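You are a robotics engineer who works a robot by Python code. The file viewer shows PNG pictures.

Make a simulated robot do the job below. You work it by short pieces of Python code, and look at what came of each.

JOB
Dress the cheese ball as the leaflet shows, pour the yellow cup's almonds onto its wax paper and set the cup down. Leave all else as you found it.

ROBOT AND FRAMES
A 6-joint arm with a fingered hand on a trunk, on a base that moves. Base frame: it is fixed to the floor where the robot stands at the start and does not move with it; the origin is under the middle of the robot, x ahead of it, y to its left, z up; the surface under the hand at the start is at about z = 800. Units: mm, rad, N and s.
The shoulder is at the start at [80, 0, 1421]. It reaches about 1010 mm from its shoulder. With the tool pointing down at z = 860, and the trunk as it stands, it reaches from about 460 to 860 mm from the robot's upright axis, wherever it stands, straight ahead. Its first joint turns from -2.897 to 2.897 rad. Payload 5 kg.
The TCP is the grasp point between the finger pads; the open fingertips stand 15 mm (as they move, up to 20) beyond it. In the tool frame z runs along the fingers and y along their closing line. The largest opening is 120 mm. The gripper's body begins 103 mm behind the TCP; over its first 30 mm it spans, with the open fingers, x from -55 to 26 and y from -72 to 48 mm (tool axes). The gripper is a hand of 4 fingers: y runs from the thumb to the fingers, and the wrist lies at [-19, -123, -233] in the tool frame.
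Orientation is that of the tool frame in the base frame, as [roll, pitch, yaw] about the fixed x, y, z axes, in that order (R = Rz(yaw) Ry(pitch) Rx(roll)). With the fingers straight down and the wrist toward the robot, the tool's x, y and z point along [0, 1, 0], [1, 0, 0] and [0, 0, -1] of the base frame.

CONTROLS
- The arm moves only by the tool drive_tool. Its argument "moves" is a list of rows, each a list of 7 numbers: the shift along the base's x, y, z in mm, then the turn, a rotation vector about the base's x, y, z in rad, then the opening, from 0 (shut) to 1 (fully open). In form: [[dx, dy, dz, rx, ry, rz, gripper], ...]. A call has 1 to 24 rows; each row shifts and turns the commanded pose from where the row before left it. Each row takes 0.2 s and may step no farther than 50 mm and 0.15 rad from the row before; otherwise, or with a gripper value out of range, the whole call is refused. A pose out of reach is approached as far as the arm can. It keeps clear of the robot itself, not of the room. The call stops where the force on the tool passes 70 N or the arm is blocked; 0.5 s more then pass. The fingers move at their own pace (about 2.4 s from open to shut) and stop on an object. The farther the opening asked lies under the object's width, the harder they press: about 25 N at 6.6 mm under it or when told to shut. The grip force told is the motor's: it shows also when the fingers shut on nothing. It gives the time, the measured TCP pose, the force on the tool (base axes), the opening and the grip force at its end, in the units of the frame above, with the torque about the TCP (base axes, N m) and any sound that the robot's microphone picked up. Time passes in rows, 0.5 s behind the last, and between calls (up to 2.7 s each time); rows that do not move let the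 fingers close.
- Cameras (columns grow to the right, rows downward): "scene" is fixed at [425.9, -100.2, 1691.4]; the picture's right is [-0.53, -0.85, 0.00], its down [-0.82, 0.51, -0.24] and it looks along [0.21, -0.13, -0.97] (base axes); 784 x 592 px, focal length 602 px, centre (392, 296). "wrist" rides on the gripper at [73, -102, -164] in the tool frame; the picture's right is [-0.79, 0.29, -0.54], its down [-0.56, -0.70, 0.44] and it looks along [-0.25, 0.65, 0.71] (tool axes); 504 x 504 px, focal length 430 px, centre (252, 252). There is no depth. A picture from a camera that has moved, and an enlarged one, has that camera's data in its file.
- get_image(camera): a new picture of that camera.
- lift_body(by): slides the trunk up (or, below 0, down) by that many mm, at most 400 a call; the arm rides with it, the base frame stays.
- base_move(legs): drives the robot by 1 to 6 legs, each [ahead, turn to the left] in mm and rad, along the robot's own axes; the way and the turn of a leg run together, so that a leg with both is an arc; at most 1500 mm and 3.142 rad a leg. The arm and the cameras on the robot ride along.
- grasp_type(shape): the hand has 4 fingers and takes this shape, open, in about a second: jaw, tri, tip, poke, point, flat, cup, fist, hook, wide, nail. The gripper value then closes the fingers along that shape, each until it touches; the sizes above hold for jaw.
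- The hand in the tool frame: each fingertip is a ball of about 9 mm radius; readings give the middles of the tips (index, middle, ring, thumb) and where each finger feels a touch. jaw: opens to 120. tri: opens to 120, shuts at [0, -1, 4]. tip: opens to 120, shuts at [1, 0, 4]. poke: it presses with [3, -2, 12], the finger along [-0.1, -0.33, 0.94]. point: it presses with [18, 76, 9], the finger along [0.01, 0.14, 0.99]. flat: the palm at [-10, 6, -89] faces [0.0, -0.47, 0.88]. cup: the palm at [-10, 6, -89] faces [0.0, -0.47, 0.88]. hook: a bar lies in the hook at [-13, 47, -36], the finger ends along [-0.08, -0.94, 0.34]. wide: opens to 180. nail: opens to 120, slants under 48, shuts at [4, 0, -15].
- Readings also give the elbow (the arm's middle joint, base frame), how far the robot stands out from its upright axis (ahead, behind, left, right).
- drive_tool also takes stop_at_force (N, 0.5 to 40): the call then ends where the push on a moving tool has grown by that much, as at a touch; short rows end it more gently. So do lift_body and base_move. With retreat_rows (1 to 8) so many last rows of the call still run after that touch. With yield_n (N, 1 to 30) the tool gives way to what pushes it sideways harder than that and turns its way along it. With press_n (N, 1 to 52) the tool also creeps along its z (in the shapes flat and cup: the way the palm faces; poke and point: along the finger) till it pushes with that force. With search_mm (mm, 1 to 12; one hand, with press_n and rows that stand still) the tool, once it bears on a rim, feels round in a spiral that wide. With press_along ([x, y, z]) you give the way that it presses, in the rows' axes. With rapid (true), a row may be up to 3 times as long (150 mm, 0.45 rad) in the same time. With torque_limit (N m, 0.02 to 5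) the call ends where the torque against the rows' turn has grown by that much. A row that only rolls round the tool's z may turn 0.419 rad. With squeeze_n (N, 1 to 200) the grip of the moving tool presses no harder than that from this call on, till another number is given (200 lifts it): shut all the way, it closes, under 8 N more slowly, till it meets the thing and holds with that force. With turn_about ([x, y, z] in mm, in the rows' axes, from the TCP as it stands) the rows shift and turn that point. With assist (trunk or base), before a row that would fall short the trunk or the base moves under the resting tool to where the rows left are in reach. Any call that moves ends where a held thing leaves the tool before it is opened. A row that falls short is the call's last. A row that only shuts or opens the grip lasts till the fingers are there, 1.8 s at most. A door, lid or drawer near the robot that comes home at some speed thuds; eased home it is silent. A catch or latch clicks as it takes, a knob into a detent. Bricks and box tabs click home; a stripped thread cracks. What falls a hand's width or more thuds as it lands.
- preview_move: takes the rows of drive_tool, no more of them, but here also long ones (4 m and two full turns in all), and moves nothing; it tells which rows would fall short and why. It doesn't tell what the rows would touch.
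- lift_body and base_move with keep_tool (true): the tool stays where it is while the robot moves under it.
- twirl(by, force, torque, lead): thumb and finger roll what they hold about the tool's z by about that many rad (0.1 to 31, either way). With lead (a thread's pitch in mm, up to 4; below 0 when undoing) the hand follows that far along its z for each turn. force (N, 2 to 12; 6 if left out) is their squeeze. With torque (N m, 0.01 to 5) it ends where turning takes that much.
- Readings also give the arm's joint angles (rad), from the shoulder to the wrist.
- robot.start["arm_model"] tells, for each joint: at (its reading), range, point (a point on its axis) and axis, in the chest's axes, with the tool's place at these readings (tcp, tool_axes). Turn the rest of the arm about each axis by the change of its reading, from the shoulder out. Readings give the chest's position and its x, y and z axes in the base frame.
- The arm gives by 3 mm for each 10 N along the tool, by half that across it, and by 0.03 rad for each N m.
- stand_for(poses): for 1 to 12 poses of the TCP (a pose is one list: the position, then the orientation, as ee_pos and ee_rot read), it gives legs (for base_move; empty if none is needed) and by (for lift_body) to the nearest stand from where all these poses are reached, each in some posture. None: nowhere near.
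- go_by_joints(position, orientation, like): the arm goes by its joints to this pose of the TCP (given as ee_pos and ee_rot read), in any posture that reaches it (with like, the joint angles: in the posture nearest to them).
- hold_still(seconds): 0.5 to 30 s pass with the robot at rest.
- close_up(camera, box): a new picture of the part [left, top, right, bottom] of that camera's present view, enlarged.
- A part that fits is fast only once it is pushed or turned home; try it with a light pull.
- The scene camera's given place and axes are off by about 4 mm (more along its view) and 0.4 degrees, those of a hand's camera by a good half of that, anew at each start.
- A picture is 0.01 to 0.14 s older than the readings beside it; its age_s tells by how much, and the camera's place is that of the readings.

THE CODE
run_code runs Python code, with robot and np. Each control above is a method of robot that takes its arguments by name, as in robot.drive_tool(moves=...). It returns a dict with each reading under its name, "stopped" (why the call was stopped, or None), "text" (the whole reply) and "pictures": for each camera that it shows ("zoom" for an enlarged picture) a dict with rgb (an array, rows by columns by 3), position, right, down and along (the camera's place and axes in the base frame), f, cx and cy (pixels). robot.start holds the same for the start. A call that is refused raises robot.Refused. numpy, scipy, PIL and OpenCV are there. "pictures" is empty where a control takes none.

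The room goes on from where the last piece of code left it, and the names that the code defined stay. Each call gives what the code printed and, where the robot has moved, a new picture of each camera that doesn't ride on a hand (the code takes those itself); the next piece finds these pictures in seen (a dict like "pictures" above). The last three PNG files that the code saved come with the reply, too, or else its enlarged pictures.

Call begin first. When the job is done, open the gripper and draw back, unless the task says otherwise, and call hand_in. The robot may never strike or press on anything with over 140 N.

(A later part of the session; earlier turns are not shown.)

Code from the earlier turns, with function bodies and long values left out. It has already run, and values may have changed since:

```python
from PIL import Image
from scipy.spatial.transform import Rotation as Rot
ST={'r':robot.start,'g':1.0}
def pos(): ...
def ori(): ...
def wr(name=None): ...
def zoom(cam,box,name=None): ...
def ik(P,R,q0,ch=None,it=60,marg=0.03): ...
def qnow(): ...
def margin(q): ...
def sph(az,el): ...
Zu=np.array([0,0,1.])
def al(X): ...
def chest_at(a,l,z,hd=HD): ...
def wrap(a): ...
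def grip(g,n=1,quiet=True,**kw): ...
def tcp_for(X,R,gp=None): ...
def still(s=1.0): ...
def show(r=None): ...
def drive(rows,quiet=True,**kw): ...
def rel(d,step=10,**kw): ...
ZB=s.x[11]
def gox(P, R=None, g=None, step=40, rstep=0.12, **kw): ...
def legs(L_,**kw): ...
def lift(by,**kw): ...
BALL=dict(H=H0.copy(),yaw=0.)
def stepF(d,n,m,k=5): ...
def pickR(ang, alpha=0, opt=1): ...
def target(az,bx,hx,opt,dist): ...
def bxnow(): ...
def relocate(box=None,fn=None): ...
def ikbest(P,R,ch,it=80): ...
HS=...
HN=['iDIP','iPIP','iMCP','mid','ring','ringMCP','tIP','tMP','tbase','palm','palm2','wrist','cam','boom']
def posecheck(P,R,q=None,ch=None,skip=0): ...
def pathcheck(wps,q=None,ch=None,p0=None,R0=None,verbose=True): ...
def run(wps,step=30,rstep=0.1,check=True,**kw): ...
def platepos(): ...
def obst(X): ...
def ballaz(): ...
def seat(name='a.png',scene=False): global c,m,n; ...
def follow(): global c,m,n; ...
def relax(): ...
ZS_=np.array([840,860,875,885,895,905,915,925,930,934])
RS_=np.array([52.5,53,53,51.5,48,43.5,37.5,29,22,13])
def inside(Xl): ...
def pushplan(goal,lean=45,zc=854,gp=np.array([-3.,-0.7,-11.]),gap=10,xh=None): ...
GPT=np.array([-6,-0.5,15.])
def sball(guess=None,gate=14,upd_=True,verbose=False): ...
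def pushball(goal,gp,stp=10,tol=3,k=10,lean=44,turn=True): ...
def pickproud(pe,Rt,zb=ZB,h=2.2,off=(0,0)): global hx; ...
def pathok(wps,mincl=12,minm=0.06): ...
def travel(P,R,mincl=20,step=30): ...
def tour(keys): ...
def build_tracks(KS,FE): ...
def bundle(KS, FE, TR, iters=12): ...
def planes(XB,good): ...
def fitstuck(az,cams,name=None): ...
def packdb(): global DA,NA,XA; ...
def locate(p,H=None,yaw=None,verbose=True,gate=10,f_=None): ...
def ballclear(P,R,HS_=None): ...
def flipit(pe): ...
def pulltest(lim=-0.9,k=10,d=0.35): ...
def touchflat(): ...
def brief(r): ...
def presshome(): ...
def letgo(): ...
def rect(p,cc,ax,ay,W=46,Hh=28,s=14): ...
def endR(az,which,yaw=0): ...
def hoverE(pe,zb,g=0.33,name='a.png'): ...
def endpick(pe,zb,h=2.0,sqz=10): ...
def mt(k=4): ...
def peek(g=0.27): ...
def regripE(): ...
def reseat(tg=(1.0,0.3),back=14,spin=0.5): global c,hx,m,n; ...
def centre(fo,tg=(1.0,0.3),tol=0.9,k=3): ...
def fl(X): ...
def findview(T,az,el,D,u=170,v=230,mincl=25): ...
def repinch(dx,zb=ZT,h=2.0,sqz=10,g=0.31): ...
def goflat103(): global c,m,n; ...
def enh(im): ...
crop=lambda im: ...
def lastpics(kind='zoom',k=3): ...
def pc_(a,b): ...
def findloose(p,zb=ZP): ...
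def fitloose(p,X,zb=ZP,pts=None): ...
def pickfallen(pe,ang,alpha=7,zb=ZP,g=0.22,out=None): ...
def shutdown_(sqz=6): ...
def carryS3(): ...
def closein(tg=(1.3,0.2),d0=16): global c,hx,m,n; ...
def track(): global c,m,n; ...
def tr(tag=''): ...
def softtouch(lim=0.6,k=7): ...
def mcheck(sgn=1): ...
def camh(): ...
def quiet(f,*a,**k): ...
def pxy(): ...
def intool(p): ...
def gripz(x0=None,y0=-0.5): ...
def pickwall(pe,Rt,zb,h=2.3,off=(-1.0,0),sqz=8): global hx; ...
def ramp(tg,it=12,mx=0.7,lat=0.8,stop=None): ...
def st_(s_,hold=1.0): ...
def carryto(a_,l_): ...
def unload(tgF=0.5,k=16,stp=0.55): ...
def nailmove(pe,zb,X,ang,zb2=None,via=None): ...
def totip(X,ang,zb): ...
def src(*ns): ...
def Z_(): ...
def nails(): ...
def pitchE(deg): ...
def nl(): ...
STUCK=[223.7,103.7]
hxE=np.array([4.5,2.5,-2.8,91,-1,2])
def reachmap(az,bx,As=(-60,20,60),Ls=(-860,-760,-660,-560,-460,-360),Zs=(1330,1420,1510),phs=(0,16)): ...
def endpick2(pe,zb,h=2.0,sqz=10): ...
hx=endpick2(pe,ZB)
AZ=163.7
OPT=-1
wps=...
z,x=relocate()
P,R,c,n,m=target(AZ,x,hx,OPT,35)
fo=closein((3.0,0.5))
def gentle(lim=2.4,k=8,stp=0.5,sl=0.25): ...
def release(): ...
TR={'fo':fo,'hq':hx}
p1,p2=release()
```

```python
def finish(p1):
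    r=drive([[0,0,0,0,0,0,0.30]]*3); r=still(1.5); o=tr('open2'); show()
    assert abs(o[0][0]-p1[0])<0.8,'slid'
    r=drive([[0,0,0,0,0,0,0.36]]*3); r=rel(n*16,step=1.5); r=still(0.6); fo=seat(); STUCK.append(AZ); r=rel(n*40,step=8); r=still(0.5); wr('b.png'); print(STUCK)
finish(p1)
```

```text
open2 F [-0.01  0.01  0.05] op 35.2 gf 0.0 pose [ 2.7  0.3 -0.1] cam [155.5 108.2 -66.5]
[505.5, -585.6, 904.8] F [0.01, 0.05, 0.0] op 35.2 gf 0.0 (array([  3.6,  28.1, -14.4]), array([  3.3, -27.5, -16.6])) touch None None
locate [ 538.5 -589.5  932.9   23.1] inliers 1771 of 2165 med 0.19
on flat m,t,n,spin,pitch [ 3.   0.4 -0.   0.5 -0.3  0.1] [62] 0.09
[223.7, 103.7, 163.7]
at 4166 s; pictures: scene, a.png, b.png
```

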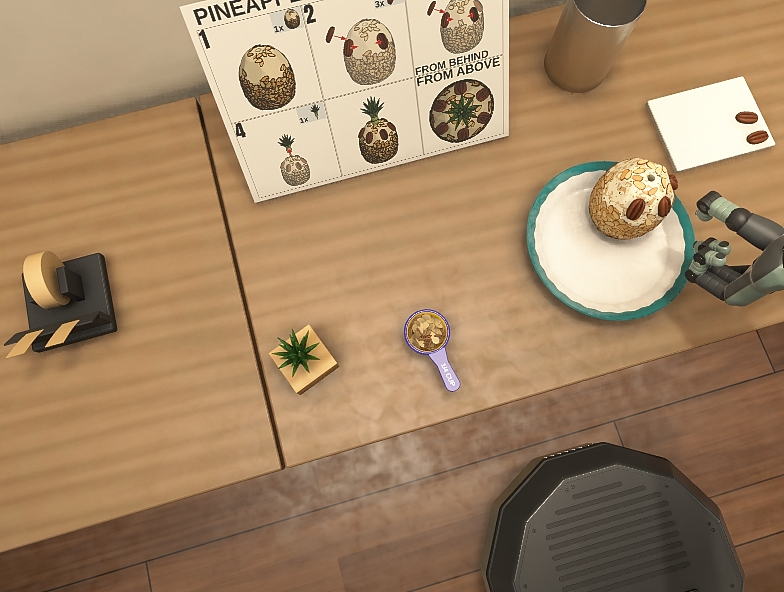

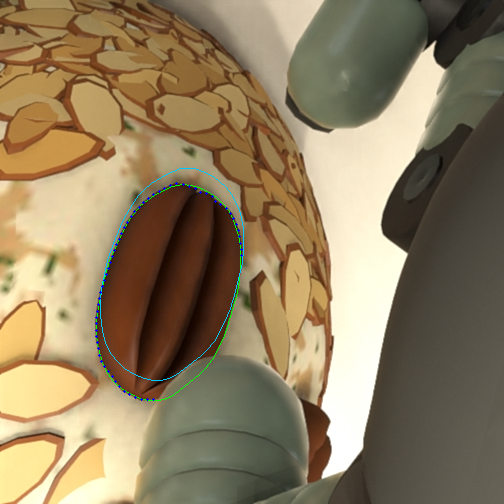

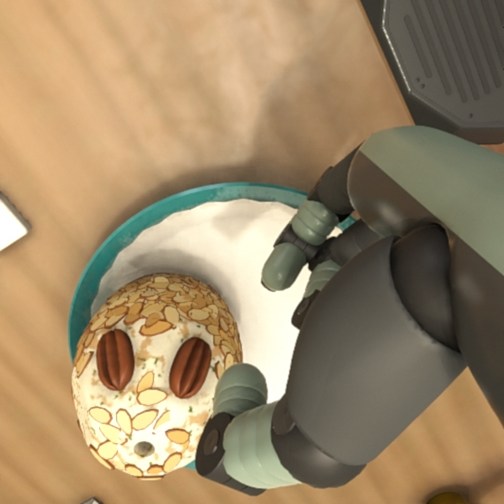

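```python
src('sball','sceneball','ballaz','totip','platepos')
print(GPT)
def reachmap(az,bx,As=(20,65),Ls=(-760,-660,-560,-460,-360,-260),Zs=(1330,1400,1470)):
    P,R,c_,n_,m_=target(az,bx,hxE,-1,0)
    for l_ in Ls:
        best=None
        for a_ in As:
            for z_ in Zs:
                ch=chest_at(a_,l_,z_); q=ikbest(P,R,ch)
                if q is None: continue
                mg=margin(q); cl=posecheck(P,R,q,ch,skip=8); 
                q1,ok=ik(P+n_*30,R,q,ch,it=100); mg=min(mg,margin(q1) if ok else -1)
                q2,ok2=ik(P,R*Rot.from_euler('x',16,degrees=True),q,ch,it=100)
                if cl[0]<15: continue
                if best is None or mg>best[0]: best=(round(mg,2),a_,z_,cl,q.round(2),round(margin(q2),2) if ok2 else None)
        print(az,'l',l_,best)
Hs=BALL['H'].copy(); ys=BALL['yaw']; BALL['H']=np.array([500,-530,933.]); BALL['yaw']=5
for az in (283.7,343.7,43.7): reachmap(az,bxnow())
BALL['H']=Hs; BALL['yaw']=ys
print(robot.start['arm_model'])
```

```text
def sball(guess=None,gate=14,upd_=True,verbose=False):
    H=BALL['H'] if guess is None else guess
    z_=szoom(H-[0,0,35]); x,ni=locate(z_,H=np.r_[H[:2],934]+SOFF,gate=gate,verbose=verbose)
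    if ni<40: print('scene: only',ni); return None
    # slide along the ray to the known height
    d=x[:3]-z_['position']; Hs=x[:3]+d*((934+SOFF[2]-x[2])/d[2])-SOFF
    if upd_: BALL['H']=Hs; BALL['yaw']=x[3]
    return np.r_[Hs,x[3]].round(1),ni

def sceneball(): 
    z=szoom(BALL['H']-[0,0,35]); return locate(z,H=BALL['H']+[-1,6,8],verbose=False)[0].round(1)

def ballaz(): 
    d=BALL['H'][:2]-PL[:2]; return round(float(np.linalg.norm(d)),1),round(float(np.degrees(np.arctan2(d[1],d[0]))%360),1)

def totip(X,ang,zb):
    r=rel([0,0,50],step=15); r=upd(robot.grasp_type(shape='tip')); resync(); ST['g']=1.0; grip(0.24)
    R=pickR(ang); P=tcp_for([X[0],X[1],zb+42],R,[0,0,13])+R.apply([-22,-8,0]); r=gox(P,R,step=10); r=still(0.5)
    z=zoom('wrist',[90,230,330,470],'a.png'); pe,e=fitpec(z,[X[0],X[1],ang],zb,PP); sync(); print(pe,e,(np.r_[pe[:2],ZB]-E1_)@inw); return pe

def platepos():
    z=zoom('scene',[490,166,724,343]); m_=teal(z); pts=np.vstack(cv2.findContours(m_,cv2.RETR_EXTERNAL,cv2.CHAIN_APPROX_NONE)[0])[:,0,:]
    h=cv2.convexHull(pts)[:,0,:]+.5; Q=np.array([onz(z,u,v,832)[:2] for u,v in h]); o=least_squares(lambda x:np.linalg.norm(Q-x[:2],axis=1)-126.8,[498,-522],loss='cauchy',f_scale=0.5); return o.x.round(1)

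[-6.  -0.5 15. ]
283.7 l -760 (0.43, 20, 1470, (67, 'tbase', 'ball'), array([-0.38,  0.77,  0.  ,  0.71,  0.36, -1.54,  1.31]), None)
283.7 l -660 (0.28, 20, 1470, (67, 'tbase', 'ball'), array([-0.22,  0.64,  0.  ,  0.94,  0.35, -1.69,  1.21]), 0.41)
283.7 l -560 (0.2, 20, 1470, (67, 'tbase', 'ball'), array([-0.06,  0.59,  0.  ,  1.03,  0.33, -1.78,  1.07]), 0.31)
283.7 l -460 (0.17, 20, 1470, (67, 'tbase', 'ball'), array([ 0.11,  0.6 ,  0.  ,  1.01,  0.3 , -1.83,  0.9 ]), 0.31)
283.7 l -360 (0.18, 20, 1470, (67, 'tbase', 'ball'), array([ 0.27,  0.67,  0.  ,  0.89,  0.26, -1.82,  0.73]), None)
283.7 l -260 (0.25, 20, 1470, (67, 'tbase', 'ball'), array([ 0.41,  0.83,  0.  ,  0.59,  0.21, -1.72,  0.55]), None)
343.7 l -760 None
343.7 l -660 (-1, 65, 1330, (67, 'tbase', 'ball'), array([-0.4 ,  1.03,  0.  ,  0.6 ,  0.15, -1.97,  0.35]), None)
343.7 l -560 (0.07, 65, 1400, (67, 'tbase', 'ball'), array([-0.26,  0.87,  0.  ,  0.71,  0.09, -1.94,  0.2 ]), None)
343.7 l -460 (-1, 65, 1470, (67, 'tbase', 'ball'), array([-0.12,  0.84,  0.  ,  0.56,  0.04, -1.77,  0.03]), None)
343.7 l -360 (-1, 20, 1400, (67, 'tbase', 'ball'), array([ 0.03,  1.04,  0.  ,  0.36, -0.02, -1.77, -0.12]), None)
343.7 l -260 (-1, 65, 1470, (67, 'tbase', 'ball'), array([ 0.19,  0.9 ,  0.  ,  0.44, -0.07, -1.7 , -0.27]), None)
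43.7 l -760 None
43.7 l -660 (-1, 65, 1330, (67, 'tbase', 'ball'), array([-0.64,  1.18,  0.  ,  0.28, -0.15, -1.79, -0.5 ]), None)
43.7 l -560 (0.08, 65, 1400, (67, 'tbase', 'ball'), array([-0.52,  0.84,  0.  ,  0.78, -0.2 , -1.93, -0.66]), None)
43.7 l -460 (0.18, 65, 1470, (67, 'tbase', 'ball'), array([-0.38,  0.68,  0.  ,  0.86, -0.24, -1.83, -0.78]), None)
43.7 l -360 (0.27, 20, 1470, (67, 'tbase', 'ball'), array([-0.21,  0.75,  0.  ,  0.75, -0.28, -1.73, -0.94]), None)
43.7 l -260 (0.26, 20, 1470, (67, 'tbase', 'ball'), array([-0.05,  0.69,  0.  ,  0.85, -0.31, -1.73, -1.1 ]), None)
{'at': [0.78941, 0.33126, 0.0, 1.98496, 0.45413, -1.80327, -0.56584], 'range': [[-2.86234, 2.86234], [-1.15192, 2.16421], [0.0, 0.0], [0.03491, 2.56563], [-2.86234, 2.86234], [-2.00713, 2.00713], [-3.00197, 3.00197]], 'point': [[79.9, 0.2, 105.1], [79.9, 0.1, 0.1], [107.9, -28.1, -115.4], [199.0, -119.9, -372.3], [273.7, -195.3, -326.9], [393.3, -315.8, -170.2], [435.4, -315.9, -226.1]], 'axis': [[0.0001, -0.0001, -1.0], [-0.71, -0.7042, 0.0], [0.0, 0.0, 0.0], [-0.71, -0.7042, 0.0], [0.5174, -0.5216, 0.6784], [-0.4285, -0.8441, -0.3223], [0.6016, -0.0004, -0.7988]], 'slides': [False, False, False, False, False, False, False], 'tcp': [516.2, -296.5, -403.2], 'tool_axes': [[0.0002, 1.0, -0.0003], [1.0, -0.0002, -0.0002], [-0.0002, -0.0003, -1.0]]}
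at 4166 s; pictures: none, as the robot has not moved
```

```python
Hs=BALL['H'].copy(); ys=BALL['yaw']
for yw in (0,23):
    BALL['H']=np.array([472,-529,933.]); BALL['yaw']=yw; print('yaw',yw,al(BALL['H']))
    reachmap(343.7,bxnow(),As=(40,70),Ls=(-560,-480,-400,-320),Zs=(1400,1450,1500))
BALL['H']=Hs; BALL['yaw']=ys
goal=np.array([472,-529.])
H=BALL['H']; d=np.r_[goal-H[:2],0]; u=d/np.linalg.norm(d); hdg=np.degrees(np.arctan2(u[1],u[0]))%360; print(hdg,np.linalg.norm(d))
for lean in (25,35,44):
  for opt,ang in ((-1,hdg),(1,hdg-180)):
    R=pickR(ang,lean,opt); gp=np.array([6.*(-opt),-0.5,15.]); P0=tcp_for(np.r_[H[:2],856]-u*63,R,gp)
    for a_,z_ in ((20,1400),(60,1400),(60,1300)):
        ch=chest_at(a_,-402,z_); q=ikbest(P0,R,ch)
        print(lean,opt,a_,z_,None if q is None else (round(margin(q),2),q.round(2),posecheck(P0,R,q,ch)))
```

```text
yaw 0 [ 601.501 -375.262  933.   ]
343.7 l -560 (0.09, 70, 1450, (67, 'tbase', 'ball'), array([-0.24,  0.72,  0.  ,  0.85,  0.12, -1.92,  0.27]), None)
343.7 l -480 (0.2, 70, 1500, (67, 'tbase', 'ball'), array([-0.12,  0.7 ,  0.  ,  0.75,  0.07, -1.81,  0.12]), None)
343.7 l -400 (0.18, 70, 1500, (67, 'tbase', 'ball'), array([ 0.01,  0.68,  0.  ,  0.78,  0.02, -1.83, -0.01]), None)
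343.7 l -320 (0.2, 70, 1500, (67, 'tbase', 'ball'), array([ 0.14,  0.71,  0.  ,  0.73, -0.03, -1.81, -0.14]), None)
yaw 23 [ 601.501 -375.262  933.   ]
343.7 l -560 (0.14, 70, 1450, (67, 'tbase', 'ball'), array([-0.35,  0.81,  0.  ,  0.69,  0.01, -1.86, -0.05]), None)
343.7 l -480 (0.24, 70, 1500, (67, 'tbase', 'ball'), array([-0.23,  0.75,  0.  ,  0.65, -0.04, -1.76, -0.17]), None)
343.7 l -400 (0.19, 70, 1500, (67, 'tbase', 'ball'), array([-0.1 ,  0.69,  0.  ,  0.77, -0.08, -1.81, -0.3 ]), None)
343.7 l -320 (0.2, 70, 1500, (67, 'tbase', 'ball'), array([ 0.03,  0.67,  0.  ,  0.79, -0.13, -1.81, -0.44]), None)
137.6900219959772 89.89642958209173
25 -1 20 1400 None
25 -1 60 1400 None
25 -1 60 1300 (0.15, array([ 0.3 ,  0.93,  0.  ,  0.7 ,  0.74, -1.86, -1.14]), (26, 'iDIP', 'ball'))
25 1 20 1400 None
25 1 60 1400 None
25 1 60 1300 None
35 -1 20 1400 None
35 -1 60 1400 None
35 -1 60 1300 None
35 1 20 1400 None
35 1 60 1400 None
35 1 60 1300 None
44 -1 20 1400 None
44 -1 60 1400 None
44 -1 60 1300 None
44 1 20 1400 None
44 1 60 1400 None
44 1 60 1300 None
at 4166 s; pictures: none, as the robot has not moved
```

```python
print(np.c_[ZS_,RS_].round(1).T)
GPC=np.array([3.3,-0.5,-15.3])
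def cradle(Hc,ang,lean=10,zc=860,gap=0):
    R=pickR(ang,lean,-1); return tcp_for(np.r_[Hc[:2],zc]-sph(ang,0)*(57.2+gap),R,GPC),R
for lean in (5,10,15):
    for a_,z_ in ((20,1450),(20,1350),(60,1450),(60,1350)):
        ch=chest_at(a_,-402,z_); o=[]
        for Hc,ang,gap in ((BALL['H'],148,12),(goal,126,0)):
            P0,R=cradle(Hc,ang,lean,gap=gap); q=ikbest(P0,R,ch); o.append(None if q is None else (round(margin(q),2),q.round(1)))
        print(lean,a_,z_,o)
P0,R=cradle(BALL['H'],148,10); print(posecheck(P0,R),ballclear(P0,R))
for nm,s in zip(HN,HS): print(nm,{k:round(v-s[3]) for k,v in obst(P0+R.apply(s[:3])).items() if v-s[3]<35})
```

```text
[[840.  860.  875.  885.  895.  905.  915.  925.  930.  934. ]
 [ 52.5  53.   53.   51.5  48.   43.5  37.5  29.   22.   13. ]]
5 20 1450 [None, (0.54, array([ 0.3,  0.4,  0. ,  1.3,  0.6, -1.5, -1.1]))]
5 20 1350 [(0.39, array([ 0.2,  0.9,  0. ,  0.7,  0.6, -1.6, -1.5])), (0.31, array([ 0.3,  0.4,  0. ,  1.6,  0.6, -1.7, -1. ]))]
5 60 1450 [(0.54, array([ 0.3,  0.8,  0. ,  0.6,  0.7, -1.5, -1.6])), (0.49, array([ 0.3,  0.3,  0. ,  1.5,  0.6, -1.5, -1.1]))]
5 60 1350 [(0.27, array([ 0.3,  0.7,  0. ,  1. ,  0.7, -1.7, -1.4])), (0.26, array([ 0.3,  0.3,  0. ,  1.7,  0.6, -1.7, -1. ]))]
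10 20 1450 [None, (0.5, array([ 0.3,  0.4,  0. ,  1.2,  0.7, -1.5, -1.1]))]
10 20 1350 [(0.35, array([ 0.2,  1. ,  0. ,  0.4,  0.7, -1.6, -1.5])), (0.27, array([ 0.3,  0.4,  0. ,  1.5,  0.7, -1.7, -1. ]))]
10 60 1450 [None, (0.44, array([ 0.3,  0.3,  0. ,  1.4,  0.7, -1.6, -1.1]))]
10 60 1350 [(0.26, array([ 0.3,  0.8,  0. ,  0.9,  0.7, -1.7, -1.4])), (0.22, array([ 0.3,  0.3,  0. ,  1.6,  0.7, -1.8, -0.9]))]
15 20 1450 [None, (0.47, array([ 0.3,  0.5,  0. ,  1.1,  0.7, -1.5, -1.1]))]
15 20 1350 [None, (0.24, array([ 0.3,  0.5,  0. ,  1.4,  0.7, -1.8, -0.9]))]
15 60 1450 [None, (0.4, array([ 0.3,  0.3,  0. ,  1.3,  0.7, -1.6, -1.1]))]
15 60 1350 [(0.27, array([ 0.3,  0.9,  0. ,  0.7,  0.7, -1.7, -1.4])), (0.19, array([ 0.3,  0.4,  0. ,  1.5,  0.7, -1.8, -0.9]))]
(6, 'iDIP', 'ball') (8, 'iDIP')
iDIP {'plate': 27, 'ball': 6}
iPIP {'ball': 14}
iMCP {'ball': 21}
mid {'plate': 34, 'ball': 12}
ring {}
ringMCP {}
tIP {'plate': 24, 'ball': 7}
tMP {'ball': 12, 'pec223': 33}
tbase {'ball': 27}
palm {'ball': 28}
palm2 {}
wrist {}
cam {}
boom {}
at 4166 s; pictures: none, as the robot has not moved
```

```python
grip(0.25)
P0,R0_=cradle(BALL['H'],148,10,gap=16)
wps=[(np.array([425,-610,975.]),pickR(-65)),(np.array([430,-680,985.]),pickR(20)),(np.array([470,-720,985.]),pickR(100,5,-1)),(np.array([500,-715,975.]),pickR(148,5,-1))]
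run(wps,step=25,rstep=0.11); show()
r=legs([[60-19.7,0]],keep_tool=True); lift(1390-ST['r']['chest position'][2],keep_tool=True)
wps=[(P0+[0,-25,75],R0_),(P0+[6,-6,30],R0_)]
print(pathcheck(wps+[(P0,R0_)]))
```

```text
wp [ 425. -610.  975.] ok False margin 0.03 minJ2 0.06 jump 0.11 (64, 'tIP', 'ball') [-0.08  0.48  0.    1.37 -0.52 -1.98  2.22]
 wp [ 430. -680.  985.] ok False margin 0.03 minJ2 0.13 jump 0.11 (70, 'tIP', 'ball') [ 0.1   0.13  0.    1.87 -0.46 -1.54  0.73]
 wp [ 470. -720.  985.] ok True margin 0.46 minJ2 0.12 jump 0.12 (110, 'iDIP', 'pec223') [ 0.49  0.39  0.    1.51  0.56 -1.55 -0.84]
 wp [ 500. -715.  975.] ok True margin 0.25 minJ2 0.42 jump 0.10 (78, 'iDIP', 'ball') [ 0.43  0.75  0.    0.84  0.63 -1.76 -1.64]
Traceback (most recent call last):
  File "code350", line 4, in <module>
    run(wps,step=25,rstep=0.11); show()
    ~~~^^^^^^^^^^^^^^^^^^^^^^^^
  File "code68", line 39, in run
    if check: assert pathcheck(wps),'path not clear'
                     ~~~~~~~~~^^^^^
AssertionError: path not clear
at 4168 s; pictures: scene
```

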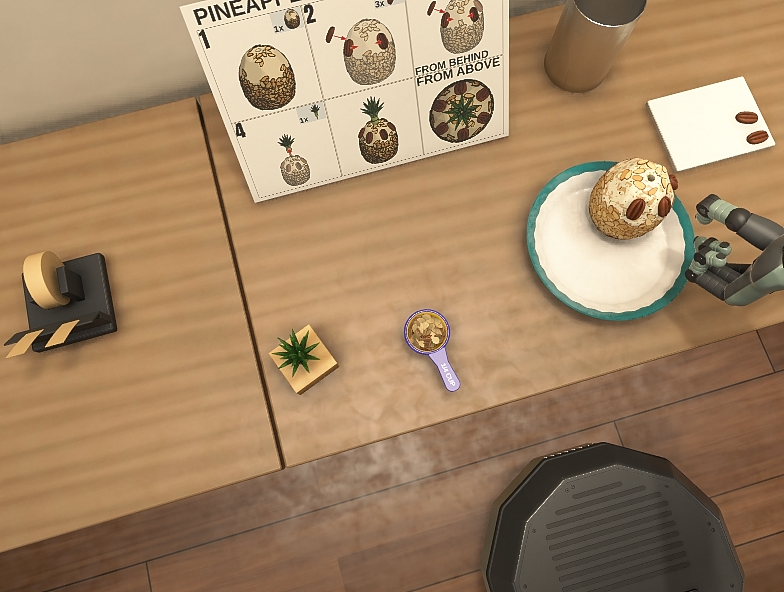

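```python
def slerp(Ra,Rb,f): return Rot.from_rotvec((Rb*Ra.inv()).as_rotvec()*f)*Ra
wps=[(np.array([420,-630,955.]),slerp(ST['CR'],pickR(20),0.4)),(np.array([430,-690,970.]),pickR(20)),(np.array([470,-720,980.]),pickR(100,5,-1)),(np.array([500,-715,975.]),pickR(148,5,-1))]
run(wps,step=25,rstep=0.11); show()
r=legs([[60-19.7,0]],keep_tool=True); lift(1390-ST['r']['chest position'][2],keep_tool=True)
wps=[(P0+[0,-25,75],R0_),(P0+[6,-6,30],R0_)]
print(pathcheck(wps+[(P0,R0_)]))
```

```text
wp [ 420. -630.  955.] ok True margin 0.24 minJ2 0.03 jump 0.09 (65, 'iDIP', 'plate') [ 0.2   0.09  0.    1.89 -0.08 -1.76  1.82]
 wp [ 430. -690.  970.] ok True margin 0.24 minJ2 0.10 jump 0.09 (94, 'tIP', 'pec163') [ 0.12  0.13  0.    1.83 -0.45 -1.49  0.73]
 wp [ 470. -720.  980.] ok True margin 0.47 minJ2 0.12 jump 0.12 (106, 'iDIP', 'pec223') [ 0.49  0.38  0.    1.49  0.56 -1.54 -0.85]
 wp [ 500. -715.  975.] ok True margin 0.25 minJ2 0.42 jump 0.10 (78, 'iDIP', 'ball') [ 0.43  0.75  0.    0.84  0.63 -1.76 -1.64]
[499.6, -712.4, 974.4] F [0.5, 0.1, 0.4] op 30.1 gf 0.1 (array([  3.4,  25.3, -15.1]), array([  3.5, -24.9, -16.5])) touch None None
base [  61.353 -398.289    0.   ] -17.131438074411612 None
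chest z 1444.4 None
 wp [ 601. -653.  919.] ok True margin 0.05 minJ2 0.66 jump 0.16 (38, 'iDIP', 'ball') [ 0.28  0.87  0.    0.62  0.65 -1.66 -1.53]
 wp [ 607. -634.  874.] ok True margin 0.29 minJ2 0.89 jump 0.20 (27, 'iDIP', 'ball') [ 0.25  0.95  0.    0.32  0.65 -1.46 -1.64]
 wp [ 601. -628.  844.] ok False margin 0.06 minJ2 0.98 jump 0.12 (19, 'iDIP', 'ball') [ 0.25  1.01  0.    0.1   0.67 -1.33 -1.74]
False
at 4181 s; pictures: scene
```

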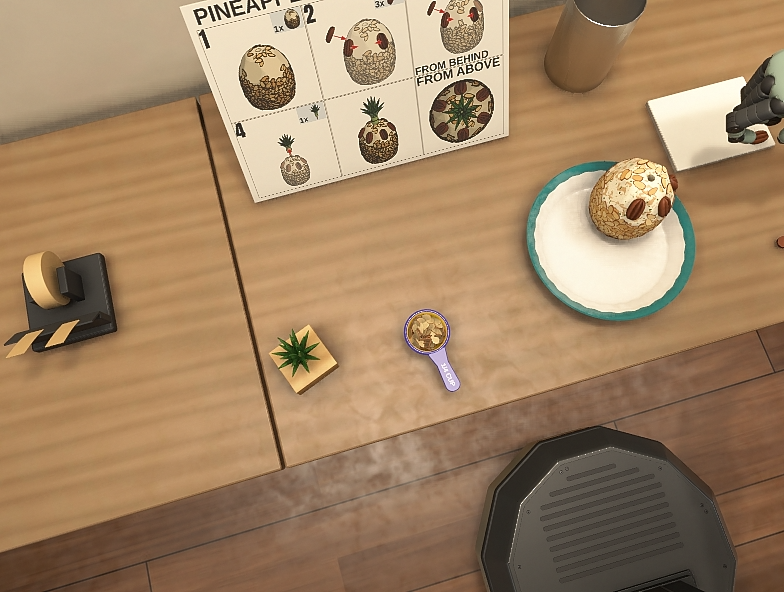

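```python
print(ST['r']['text'][:300])
run([(np.array([545,-700,940.]),R0_),(P0+[4,-12,55],R0_)],step=15,rstep=0.08); show()
lift(-30,keep_tool=True); print(qnow())
run([(P0+[5,-5,30],R0_)],step=10); lift(1385-ST['r']['chest position'][2],keep_tool=True); print(qnow())
r=still(0.5); print(sball()); wr('a.png'); z,x=relocate([100,180,360,440],'b.png')
```

```text
clock: 4180.6
ee_pos: [498.9, -714.8, 974.5]
ee_rot: [-3.141, -0.084, 2.59]
ft_force: [0.4, 0.4, -0.4]
moment: [-0.03, 0.0, 0.0]
opening: 30.1
grip_force: 0.1
shape: nail
fingertips: [[3.4, 25.3, -15.1], [-11.8, -3.9, -55.4], [-32.7, -8.0, -65.4], [3.5, -24.9, -16.5]]
joint angles: [0.457, 0.639, 0.
 wp [ 545. -700.  940.] ok True margin 0.05 minJ2 0.67 jump 0.14 (46, 'iDIP', 'ball') [ 0.39  0.77  0.    0.87  0.65 -1.84 -1.52]
 wp [ 605. -640.  899.] ok True margin 0.22 minJ2 0.79 jump 0.11 (28, 'iDIP', 'ball') [ 0.26  0.87  0.    0.55  0.65 -1.59 -1.55]
[605.3, -638.8, 899.6] F [-0.1, -0.6, -0.5] op 30.1 gf 0.0 (array([  3.4,  25.3, -15.1]), array([  3.5, -24.9, -16.5])) touch None None
chest z 1414.7 None
[ 0.26   0.836  0.     0.719  0.651 -1.695 -1.471]
 wp [ 606. -633.  874.] ok True margin 0.35 minJ2 0.84 jump 0.05 (26, 'iDIP', 'ball') [ 0.25  0.85  0.    0.62  0.65 -1.62 -1.52]
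chest z 1385.6 None
[ 0.251  0.824  0.     0.754  0.654 -1.707 -1.452]
(array([ 540.4, -587. ,  934. ,   23.4]), np.int64(1981))
locate [ 540.1 -588.8  933.8   23.2] inliers 1091 of 1216 med 0.13
at 4187 s; pictures: scene, a.png, b.png
```

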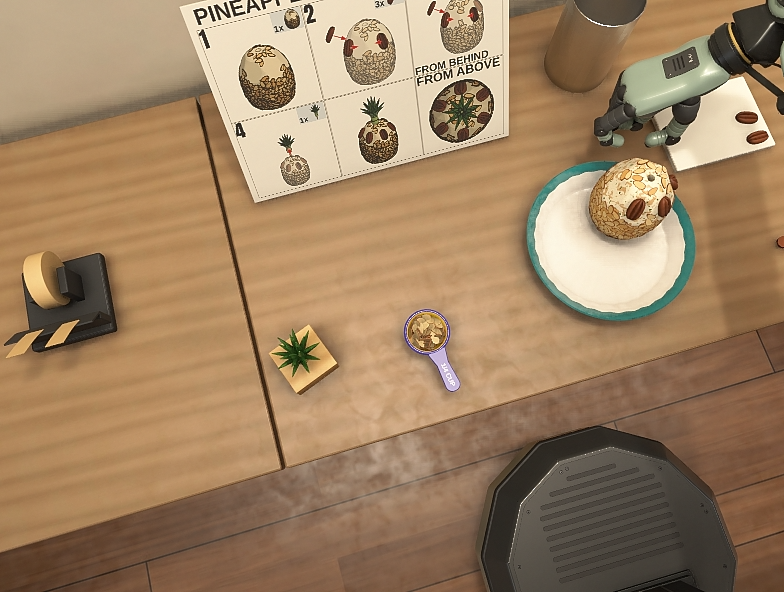

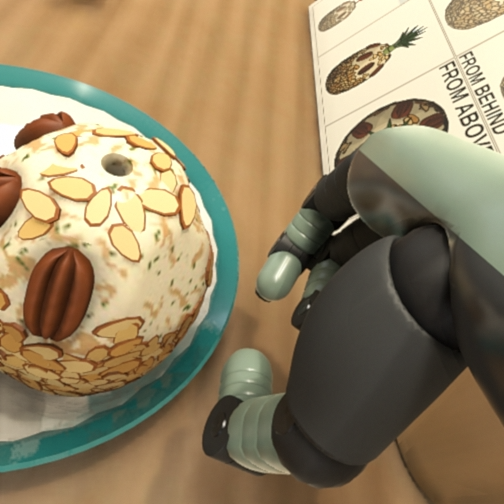

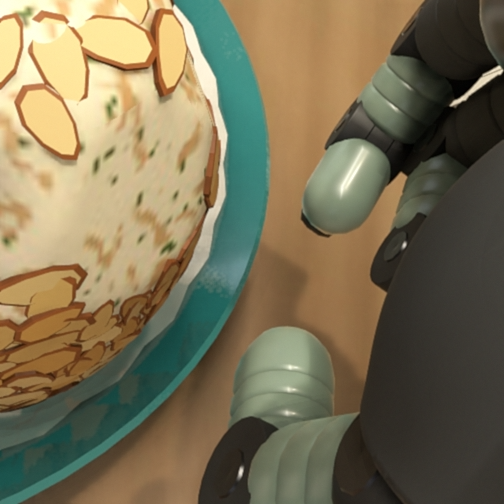

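```python
P1,R1=cradle(BALL['H'],148,10,gap=7); r=gox(P1+[2,-2,8],R1,step=5); r=gox(P1,R1,step=2); r=still(0.5); show()
u=sph(148,0)
for i in range(12):
    r=drive([list(u*1.2)+[0,0,0,ST['g']]]+[[0,0,0,0,0,0,ST['g']]]*3); Fm=np.array(r['mean force'])
    if -Fm@u>1.2: break
show()
BOXP=[0,130,280,410]
def state():
    z=zoom('wrist',BOXP); x,ni=locate(z,verbose=False); BALL['H']=x[:3].copy(); BALL['yaw']=x[3]
    T=pos()+ori().apply(GPC); xv=ori().apply([1,0,0]); ang=np.degrees(np.arctan2(xv[1],xv[0]))%360; u_=sph(ang,0); d=x[:3]-T
    return x,ang,d@u_,d@np.cross(Zu,u_),ni
print(state())
def pushc(goal,k,dang=-2.5,stp=8):
    for i in range(k):
        x,ang,dd,dl,ni=state(); d=np.r_[goal-x[:2],0]; L_=np.linalg.norm(d)
        if L_<2.5: break
        s=min(stp,L_); u_=d/L_; hd=np.degrees(np.arctan2(u_[1],u_[0]))%360
        da=dang if abs(wrap(np.radians(ang+dang-hd)))<np.radians(16) else 0
        Rz=Rot.from_euler('z',da,degrees=True); Hc=np.r_[x[:2],ST['C'][2]]
        P1=Hc+u_*s+Rz.apply(ST['C']-Hc)+np.cross(Zu,sph(ang,0))*np.clip(dl*0.3,-1,1); N=int(np.ceil(np.linalg.norm(P1-ST['C'])/1.4))
        r=drive([list((P1-ST['C'])/N)+[0,0,np.radians(da)/N,ST['g']]]*N+[[0,0,0,0,0,0,ST['g']]]*3); Fm=np.array(r['mean force'])
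        x,ang,dd,dl,ni=state(); print(i,x.round(1),'ang %.0f d %.1f lat %.1f'%(ang,dd,dl),ni,'F',Fm.round(1),[t_ is not None for t_ in (r.get('touch') or [])],pos()[2])
        if r['stopped'] or np.linalg.norm(Fm)>5.5: break
pushc(goal,3); wr('a.png')
```

```text
[594.3, -623.6, 846.1] F [0.01, 0.18, -0.24] op 30.1 gf 0.0 (array([  3.4,  25.3, -15.1]), array([  3.5, -24.9, -16.5])) touch None None
[589.9, -619.4, 843.9] F [1.24, -0.8, 0.43] op 30.1 gf 0.0 (array([  3.7,  24.7, -13.8]), array([  2.3, -24.7, -16.9])) touch [[10.9, 22.3, -14.3], None, None, [9.1, -18.8, -7.2]] None
(array([ 539.684, -587.834,  933.742,   23.074]), np.float64(148.39606893888322), np.float64(58.725210110312084), np.float64(-1.0599398806892175), np.int64(1787))
0 [ 534.9 -582.1  934.7   20.1] ang 146 d 57.4 lat -2.5 1831 F [ 1.3 -2.2 -0.7] [False, False, False, True] 845.1
1 [ 528.8 -576.5  934.6   18.3] ang 143 d 57.5 lat -1.9 1773 F [ 2.2 -2.1  0.4] [False, False, False, True] 845.4
2 [ 523.8 -571.2  933.3   15.2] ang 141 d 58.5 lat -3.0 1769 F [ 2.2 -2.3  0.1] [False, False, False, True] 844.7
at 4202 s; pictures: scene, a.png
```

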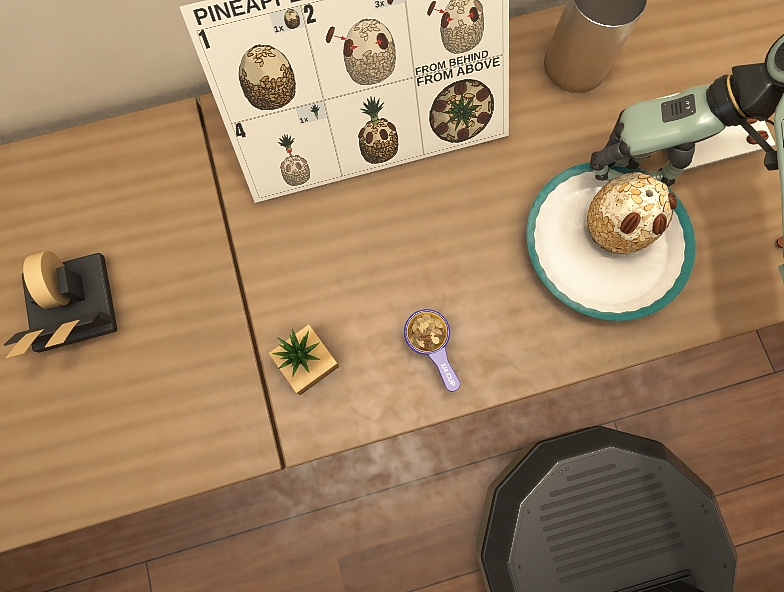

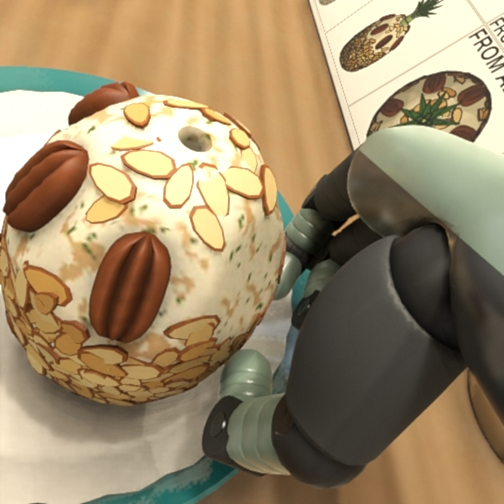

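```python
pushc(goal,5,dang=-2.6); pushc(goal,5,dang=0.0); wr('a.png'); print(platepos(),ballaz(),qnow())
```

```text
0 [ 518.5 -564.2  933.    12.1] ang 138 d 58.3 lat -3.0 1763 F [ 1.2 -1.6 -0.2] [False, False, False, True] 844.8
1 [ 512.9 -559.5  933.1    9.7] ang 136 d 57.2 lat -2.3 1788 F [ 1.7 -2.3  0.3] [True, False, False, True] 845.8
2 [ 508.4 -553.8  933.3    6.6] ang 133 d 57.2 lat -3.5 1797 F [ 1.8 -2.  -0.4] [True, False, False, True] 843.5
3 [ 502.8 -547.7  934.1    4.4] ang 130 d 57.4 lat -4.5 1824 F [ 1.8 -2.1 -0.2] [True, False, False, True] 844.8
4 [ 497.4 -542.9  935.2    4.5] ang 130 d 58.6 lat -3.8 1865 F [ 2.1 -1.8 -0.7] [True, False, False, True] 845.3
0 [ 490.9 -538.5  933.6    4. ] ang 130 d 57.1 lat -4.0 1876 F [ 2.  -1.7 -0.8] [True, False, False, True] 844.3
1 [ 485.9 -534.1  934.3    3.8] ang 130 d 56.9 lat -5.6 1793 F [ 2.7 -1.4  0.2] [True, False, False, False] 846.1
2 [ 477.7 -530.2  934.5    3.7] ang 130 d 57.0 lat -5.1 1752 F [ 2.6 -1.7  0.5] [True, False, False, False] 844.1
3 [ 473.9 -528.8  933.3    3.1] ang 130 d 57.2 lat -5.6 1670 F [ 2.4 -1.1 -0.1] [True, False, False, False] 845.7
[ 511.3 -541.1] (39.0, 161.8) [ 0.283  0.342  0.     1.506  0.679 -1.751 -1.058]
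at 4219 s; pictures: scene, a.png
```

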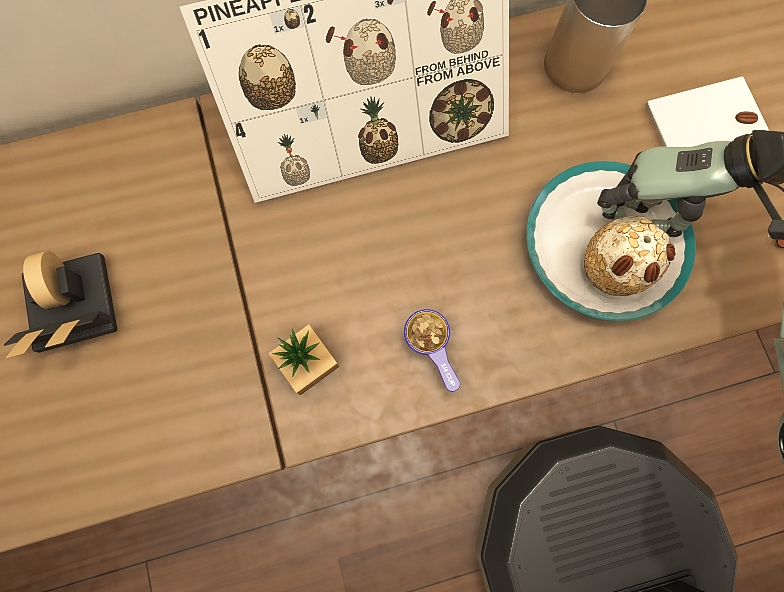

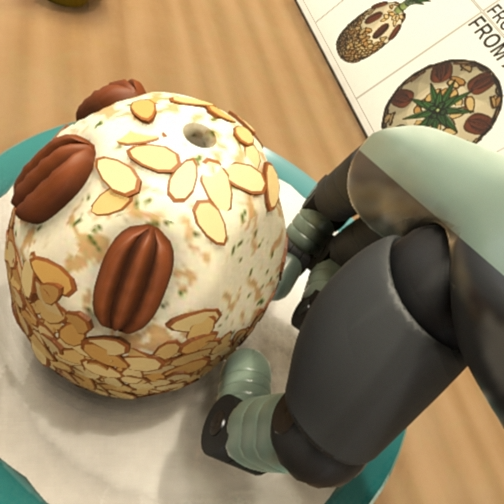

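```python
r=rel(-sph(130,0)*14,step=2); r=rel(-sph(130,0)*20+[0,0,40],step=8); lift(100); print(sball())
for az in (283.7,343.7,43.7):
    P,R,c_,n_,m_=target(az,bxnow(),hxE,-1,0)
    for z_ in (1440,1470,1500,1530):
        ch=chest_at(61.3,-398.3,z_,np.radians(-17.1)); q=ikbest(P,R,ch); o=[]
        if q is None: print(az,z_,None); continue
        for d_,ph in ((0,0),(20,0),(40,0),(0,16)):
            q1,ok=ik(P+n_*d_,R*Rot.from_euler('x',ph,degrees=True),q,ch,it=100); o.append((round(margin(q1),2),round(q1[3],2)) if ok else None)
        print(az,z_,o,q.round(2),posecheck(P,R,q,ch,skip=8))
```

```text
chest z 1481.5 None
(array([ 473.5, -528.6,  934. ,    3.5]), np.int64(2007))
283.7 1440 None
283.7 1470 None
283.7 1500 [(0.11, np.float64(1.22)), (0.1, np.float64(1.19)), (0.09, np.float64(1.16)), (0.12, np.float64(0.79))] [ 0.23  0.43  0.    1.22  0.28 -1.9   0.8 ] (68, 'tbase', 'ball')
283.7 1530 [(0.2, np.float64(1.12)), (0.19, np.float64(1.09)), (0.18, np.float64(1.06)), (0.25, np.float64(0.6))] [ 0.23  0.43  0.    1.12  0.27 -1.81  0.77] (68, 'tbase', 'ball')
343.7 1440 None
343.7 1470 [(0.11, np.float64(0.83)), (0.14, np.float64(0.73)), (0.19, np.float64(0.59)), None] [-0.02  0.7   0.    0.83  0.01 -1.9  -0.05] (68, 'tbase', 'ball')
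343.7 1500 [(0.22, np.float64(0.69)), (0.27, np.float64(0.55)), (0.26, np.float64(0.29)), None] [-0.02  0.73  0.    0.69  0.01 -1.79 -0.05] (68, 'tbase', 'ball')
343.7 1530 [(0.38, np.float64(0.46)), None, None, None] [-0.02  0.8   0.    0.46  0.01 -1.63 -0.05] (68, 'tbase', 'ball')
43.7 1440 None
43.7 1470 [(0.09, np.float64(1.11)), (0.08, np.float64(1.08)), (0.07, np.float64(1.04)), (0.14, np.float64(0.64))] [-0.29  0.55  0.    1.11 -0.27 -1.92 -0.89] (68, 'tbase', 'ball')
43.7 1500 [(0.18, np.float64(1.01)), (0.17, np.float64(0.98)), (0.17, np.float64(0.94)), (0.31, np.float64(0.35))] [-0.29  0.55  0.    1.01 -0.26 -1.83 -0.86] (68, 'tbase', 'ball')
43.7 1530 [(0.28, np.float64(0.89)), (0.27, np.float64(0.86)), (0.27, np.float64(0.81)), None] [-0.29  0.57  0.    0.89 -0.25 -1.73 -0.83] (68, 'tbase', 'ball')
at 4224 s; pictures: scene, 4801_zoom.png
```

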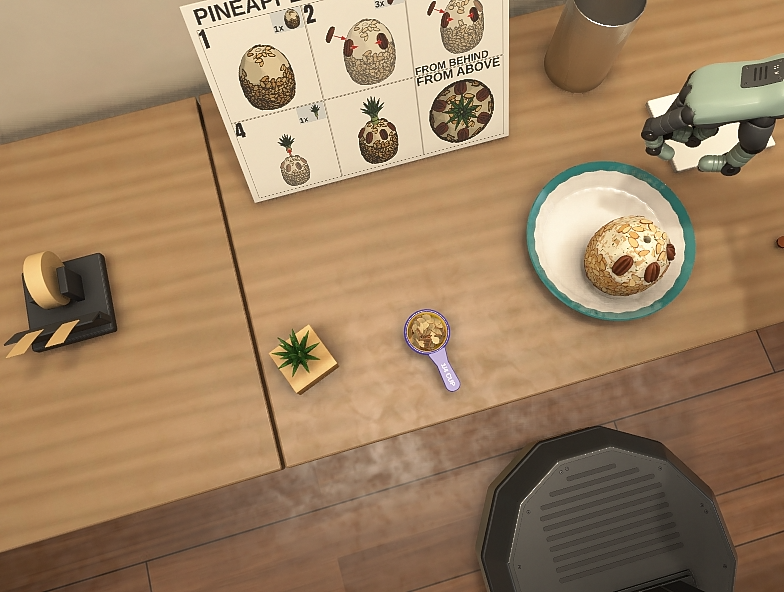

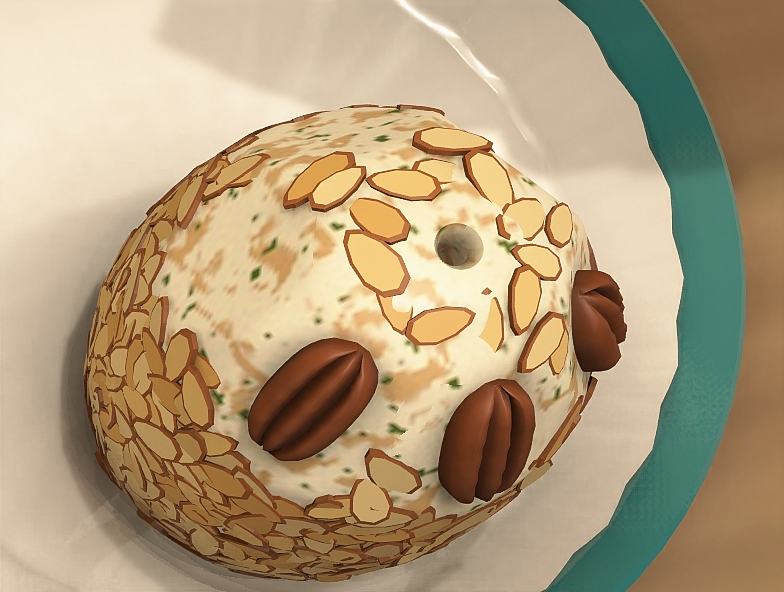

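```python
z=zoom('scene',[415,70,525,153],'a.png'); z=zoom('scene',[310,10,420,93],'b.png'); z=zoom('scene',[325,90,435,173],'c.png')
```

```text
at 4224 s; pictures: a.png, b.png, c.png
```

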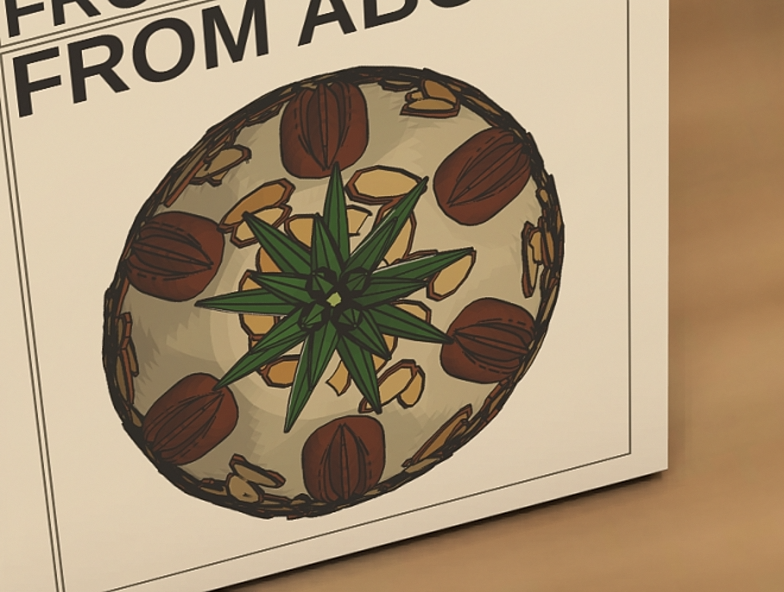

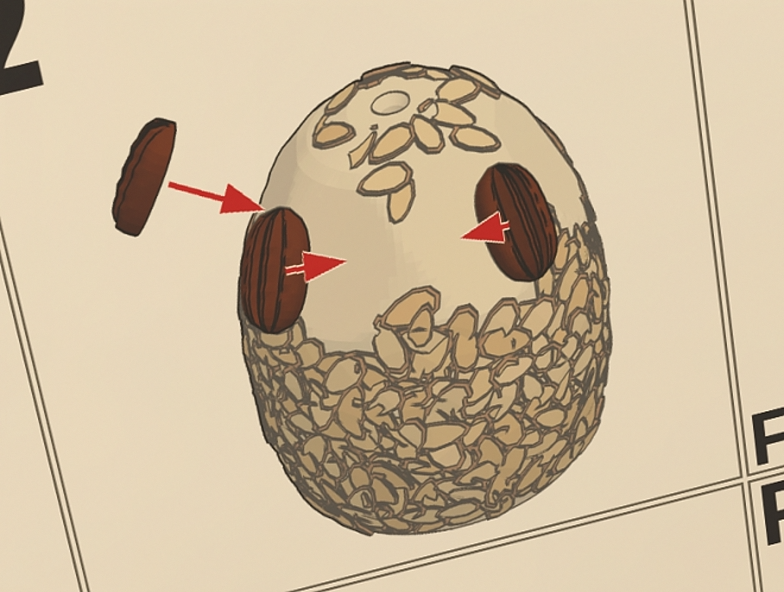

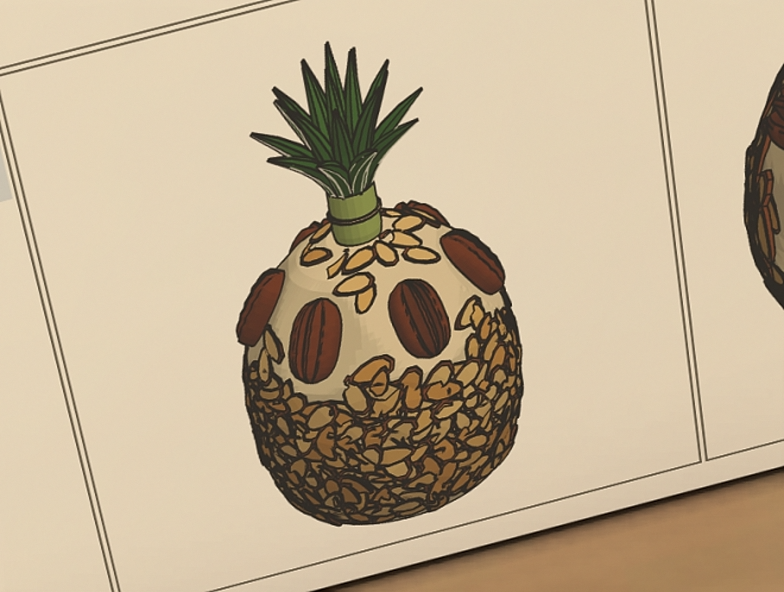

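```python
wps=[(np.array([510,-700,965.]),pickR(70)),(np.array([505,-820,920.]),pickR(-16))]
run(wps,step=25,rstep=0.11); lift(1450-ST['r']['chest position'][2],keep_tool=True)
pe=hoverE(np.array([524.5,-853.5,74.]),ZB,name='c.png'); show()
```

```text
wp [ 510. -700.  965.] ok True margin 0.23 minJ2 0.20 jump 0.09 (95, 'iDIP', 'ball') [ 0.31  0.2   0.    1.8   0.16 -1.38 -0.24]
 wp [ 505. -820.  920.] ok True margin 0.45 minJ2 0.20 jump 0.10 (120, 'tIP', 'ball') [ 0.21  0.49  0.    1.23 -0.63 -1.56  1.3 ]
chest z 1453.7 None
 wp [ 500. -844.  854.] ok True margin 0.44 minJ2 0.50 jump 0.08 (67, 'iDIP', 'table') [ 0.25  0.51  0.    1.08 -0.63 -1.43  1.34]
 wp [ 500. -844.  849.] ok True margin 0.59 minJ2 0.52 jump 0.02 (62, 'iDIP', 'table') [ 0.25  0.52  0.    1.06 -0.63 -1.42  1.35]
pecan [ 522.044 -854.802   75.388] 0.14766512573157223
[499.3, -843.0, 848.5] F [-0.26, 0.04, 0.15] op 39.1 gf 0.0 (array([  3.8,  29.7, -14.6]), array([  2.9, -29.7, -16.4])) touch None None
at 4234 s; pictures: scene, c.png
```

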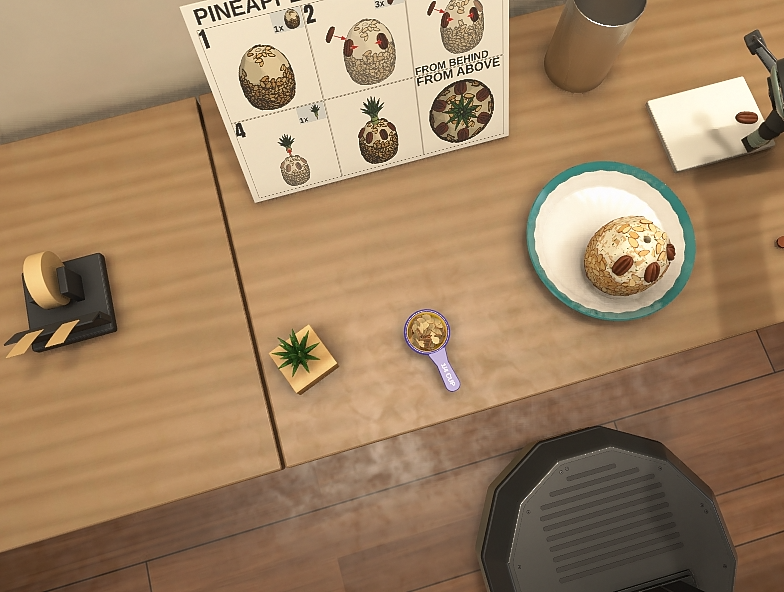

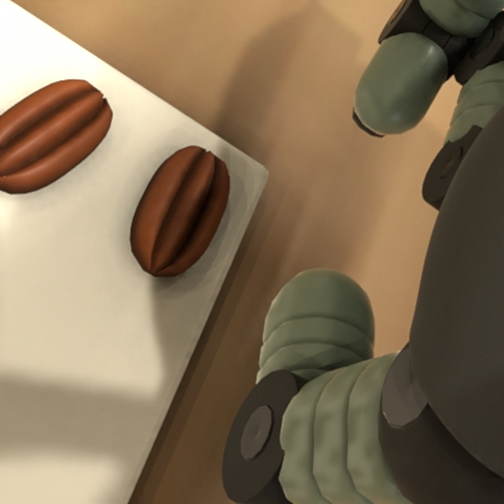

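```python
hx=endpick2(pe,ZB)
```

```text
[519.0, -857.2, 806.1] F [0.14, -0.41, 1.31] op 38.8 gf 0.0 (array([  3.1,  28.8, -14.1]), array([  2.5, -30.3, -15.1])) touch [None, None, None, [2.5, -30.7, -6.4]] None
tool point z 811.126075143218
held [ 1.89  0.6  -4.8  91.88 -1.    1.99  0.14] 28 0.04
[516.4, -854.5, 805.8] F [0.42, -0.2, 1.0] op 38.8 gf 0.0 (array([  3.1,  28.8, -14.1]), array([  1.6, -30.5, -15.3])) touch [None, None, None, [2.5, -30.0, -6.4]] None
tool point z 810.8150378022763
held [ 4.7   1.71 -4.8  91.29 -0.96  1.9   0.16] 33 0.04
[517.2, -853.9, 807.6] F [0.0, -0.36, 2.47] op 26.3 gf 6.8 (array([  3.9,  21.9, -13.6]), array([  3.3, -25.3, -16.5])) touch [[5.2, 17.6, -7.2], None, None, [5.2, -18.1, -8.0]] None
[517.2, -854.0, 807.7] F [-0.01, 0.04, 2.48] op 26.0 gf 10.2 (array([  3.9,  21.9, -13.6]), array([  3.3, -25.3, -16.5])) touch [[4.5, 15.3, -5.9], None, None, [5.9, -18.3, -6.2]] None
[516.2, -855.1, 817.5] F [0.16, -0.17, 0.18] op 25.6 gf 10.3 (array([  3.9,  21.9, -13.6]), array([  3.3, -25.3, -16.5])) touch [[3.8, 15.7, -6.0], None, None, [5.2, -17.8, -6.7]] None
held [ 6.08  2.35 -2.8  91.42 -1.02  1.84  0.17] 37 0.05
at 4258 s; pictures: scene, a.png, b.png
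```

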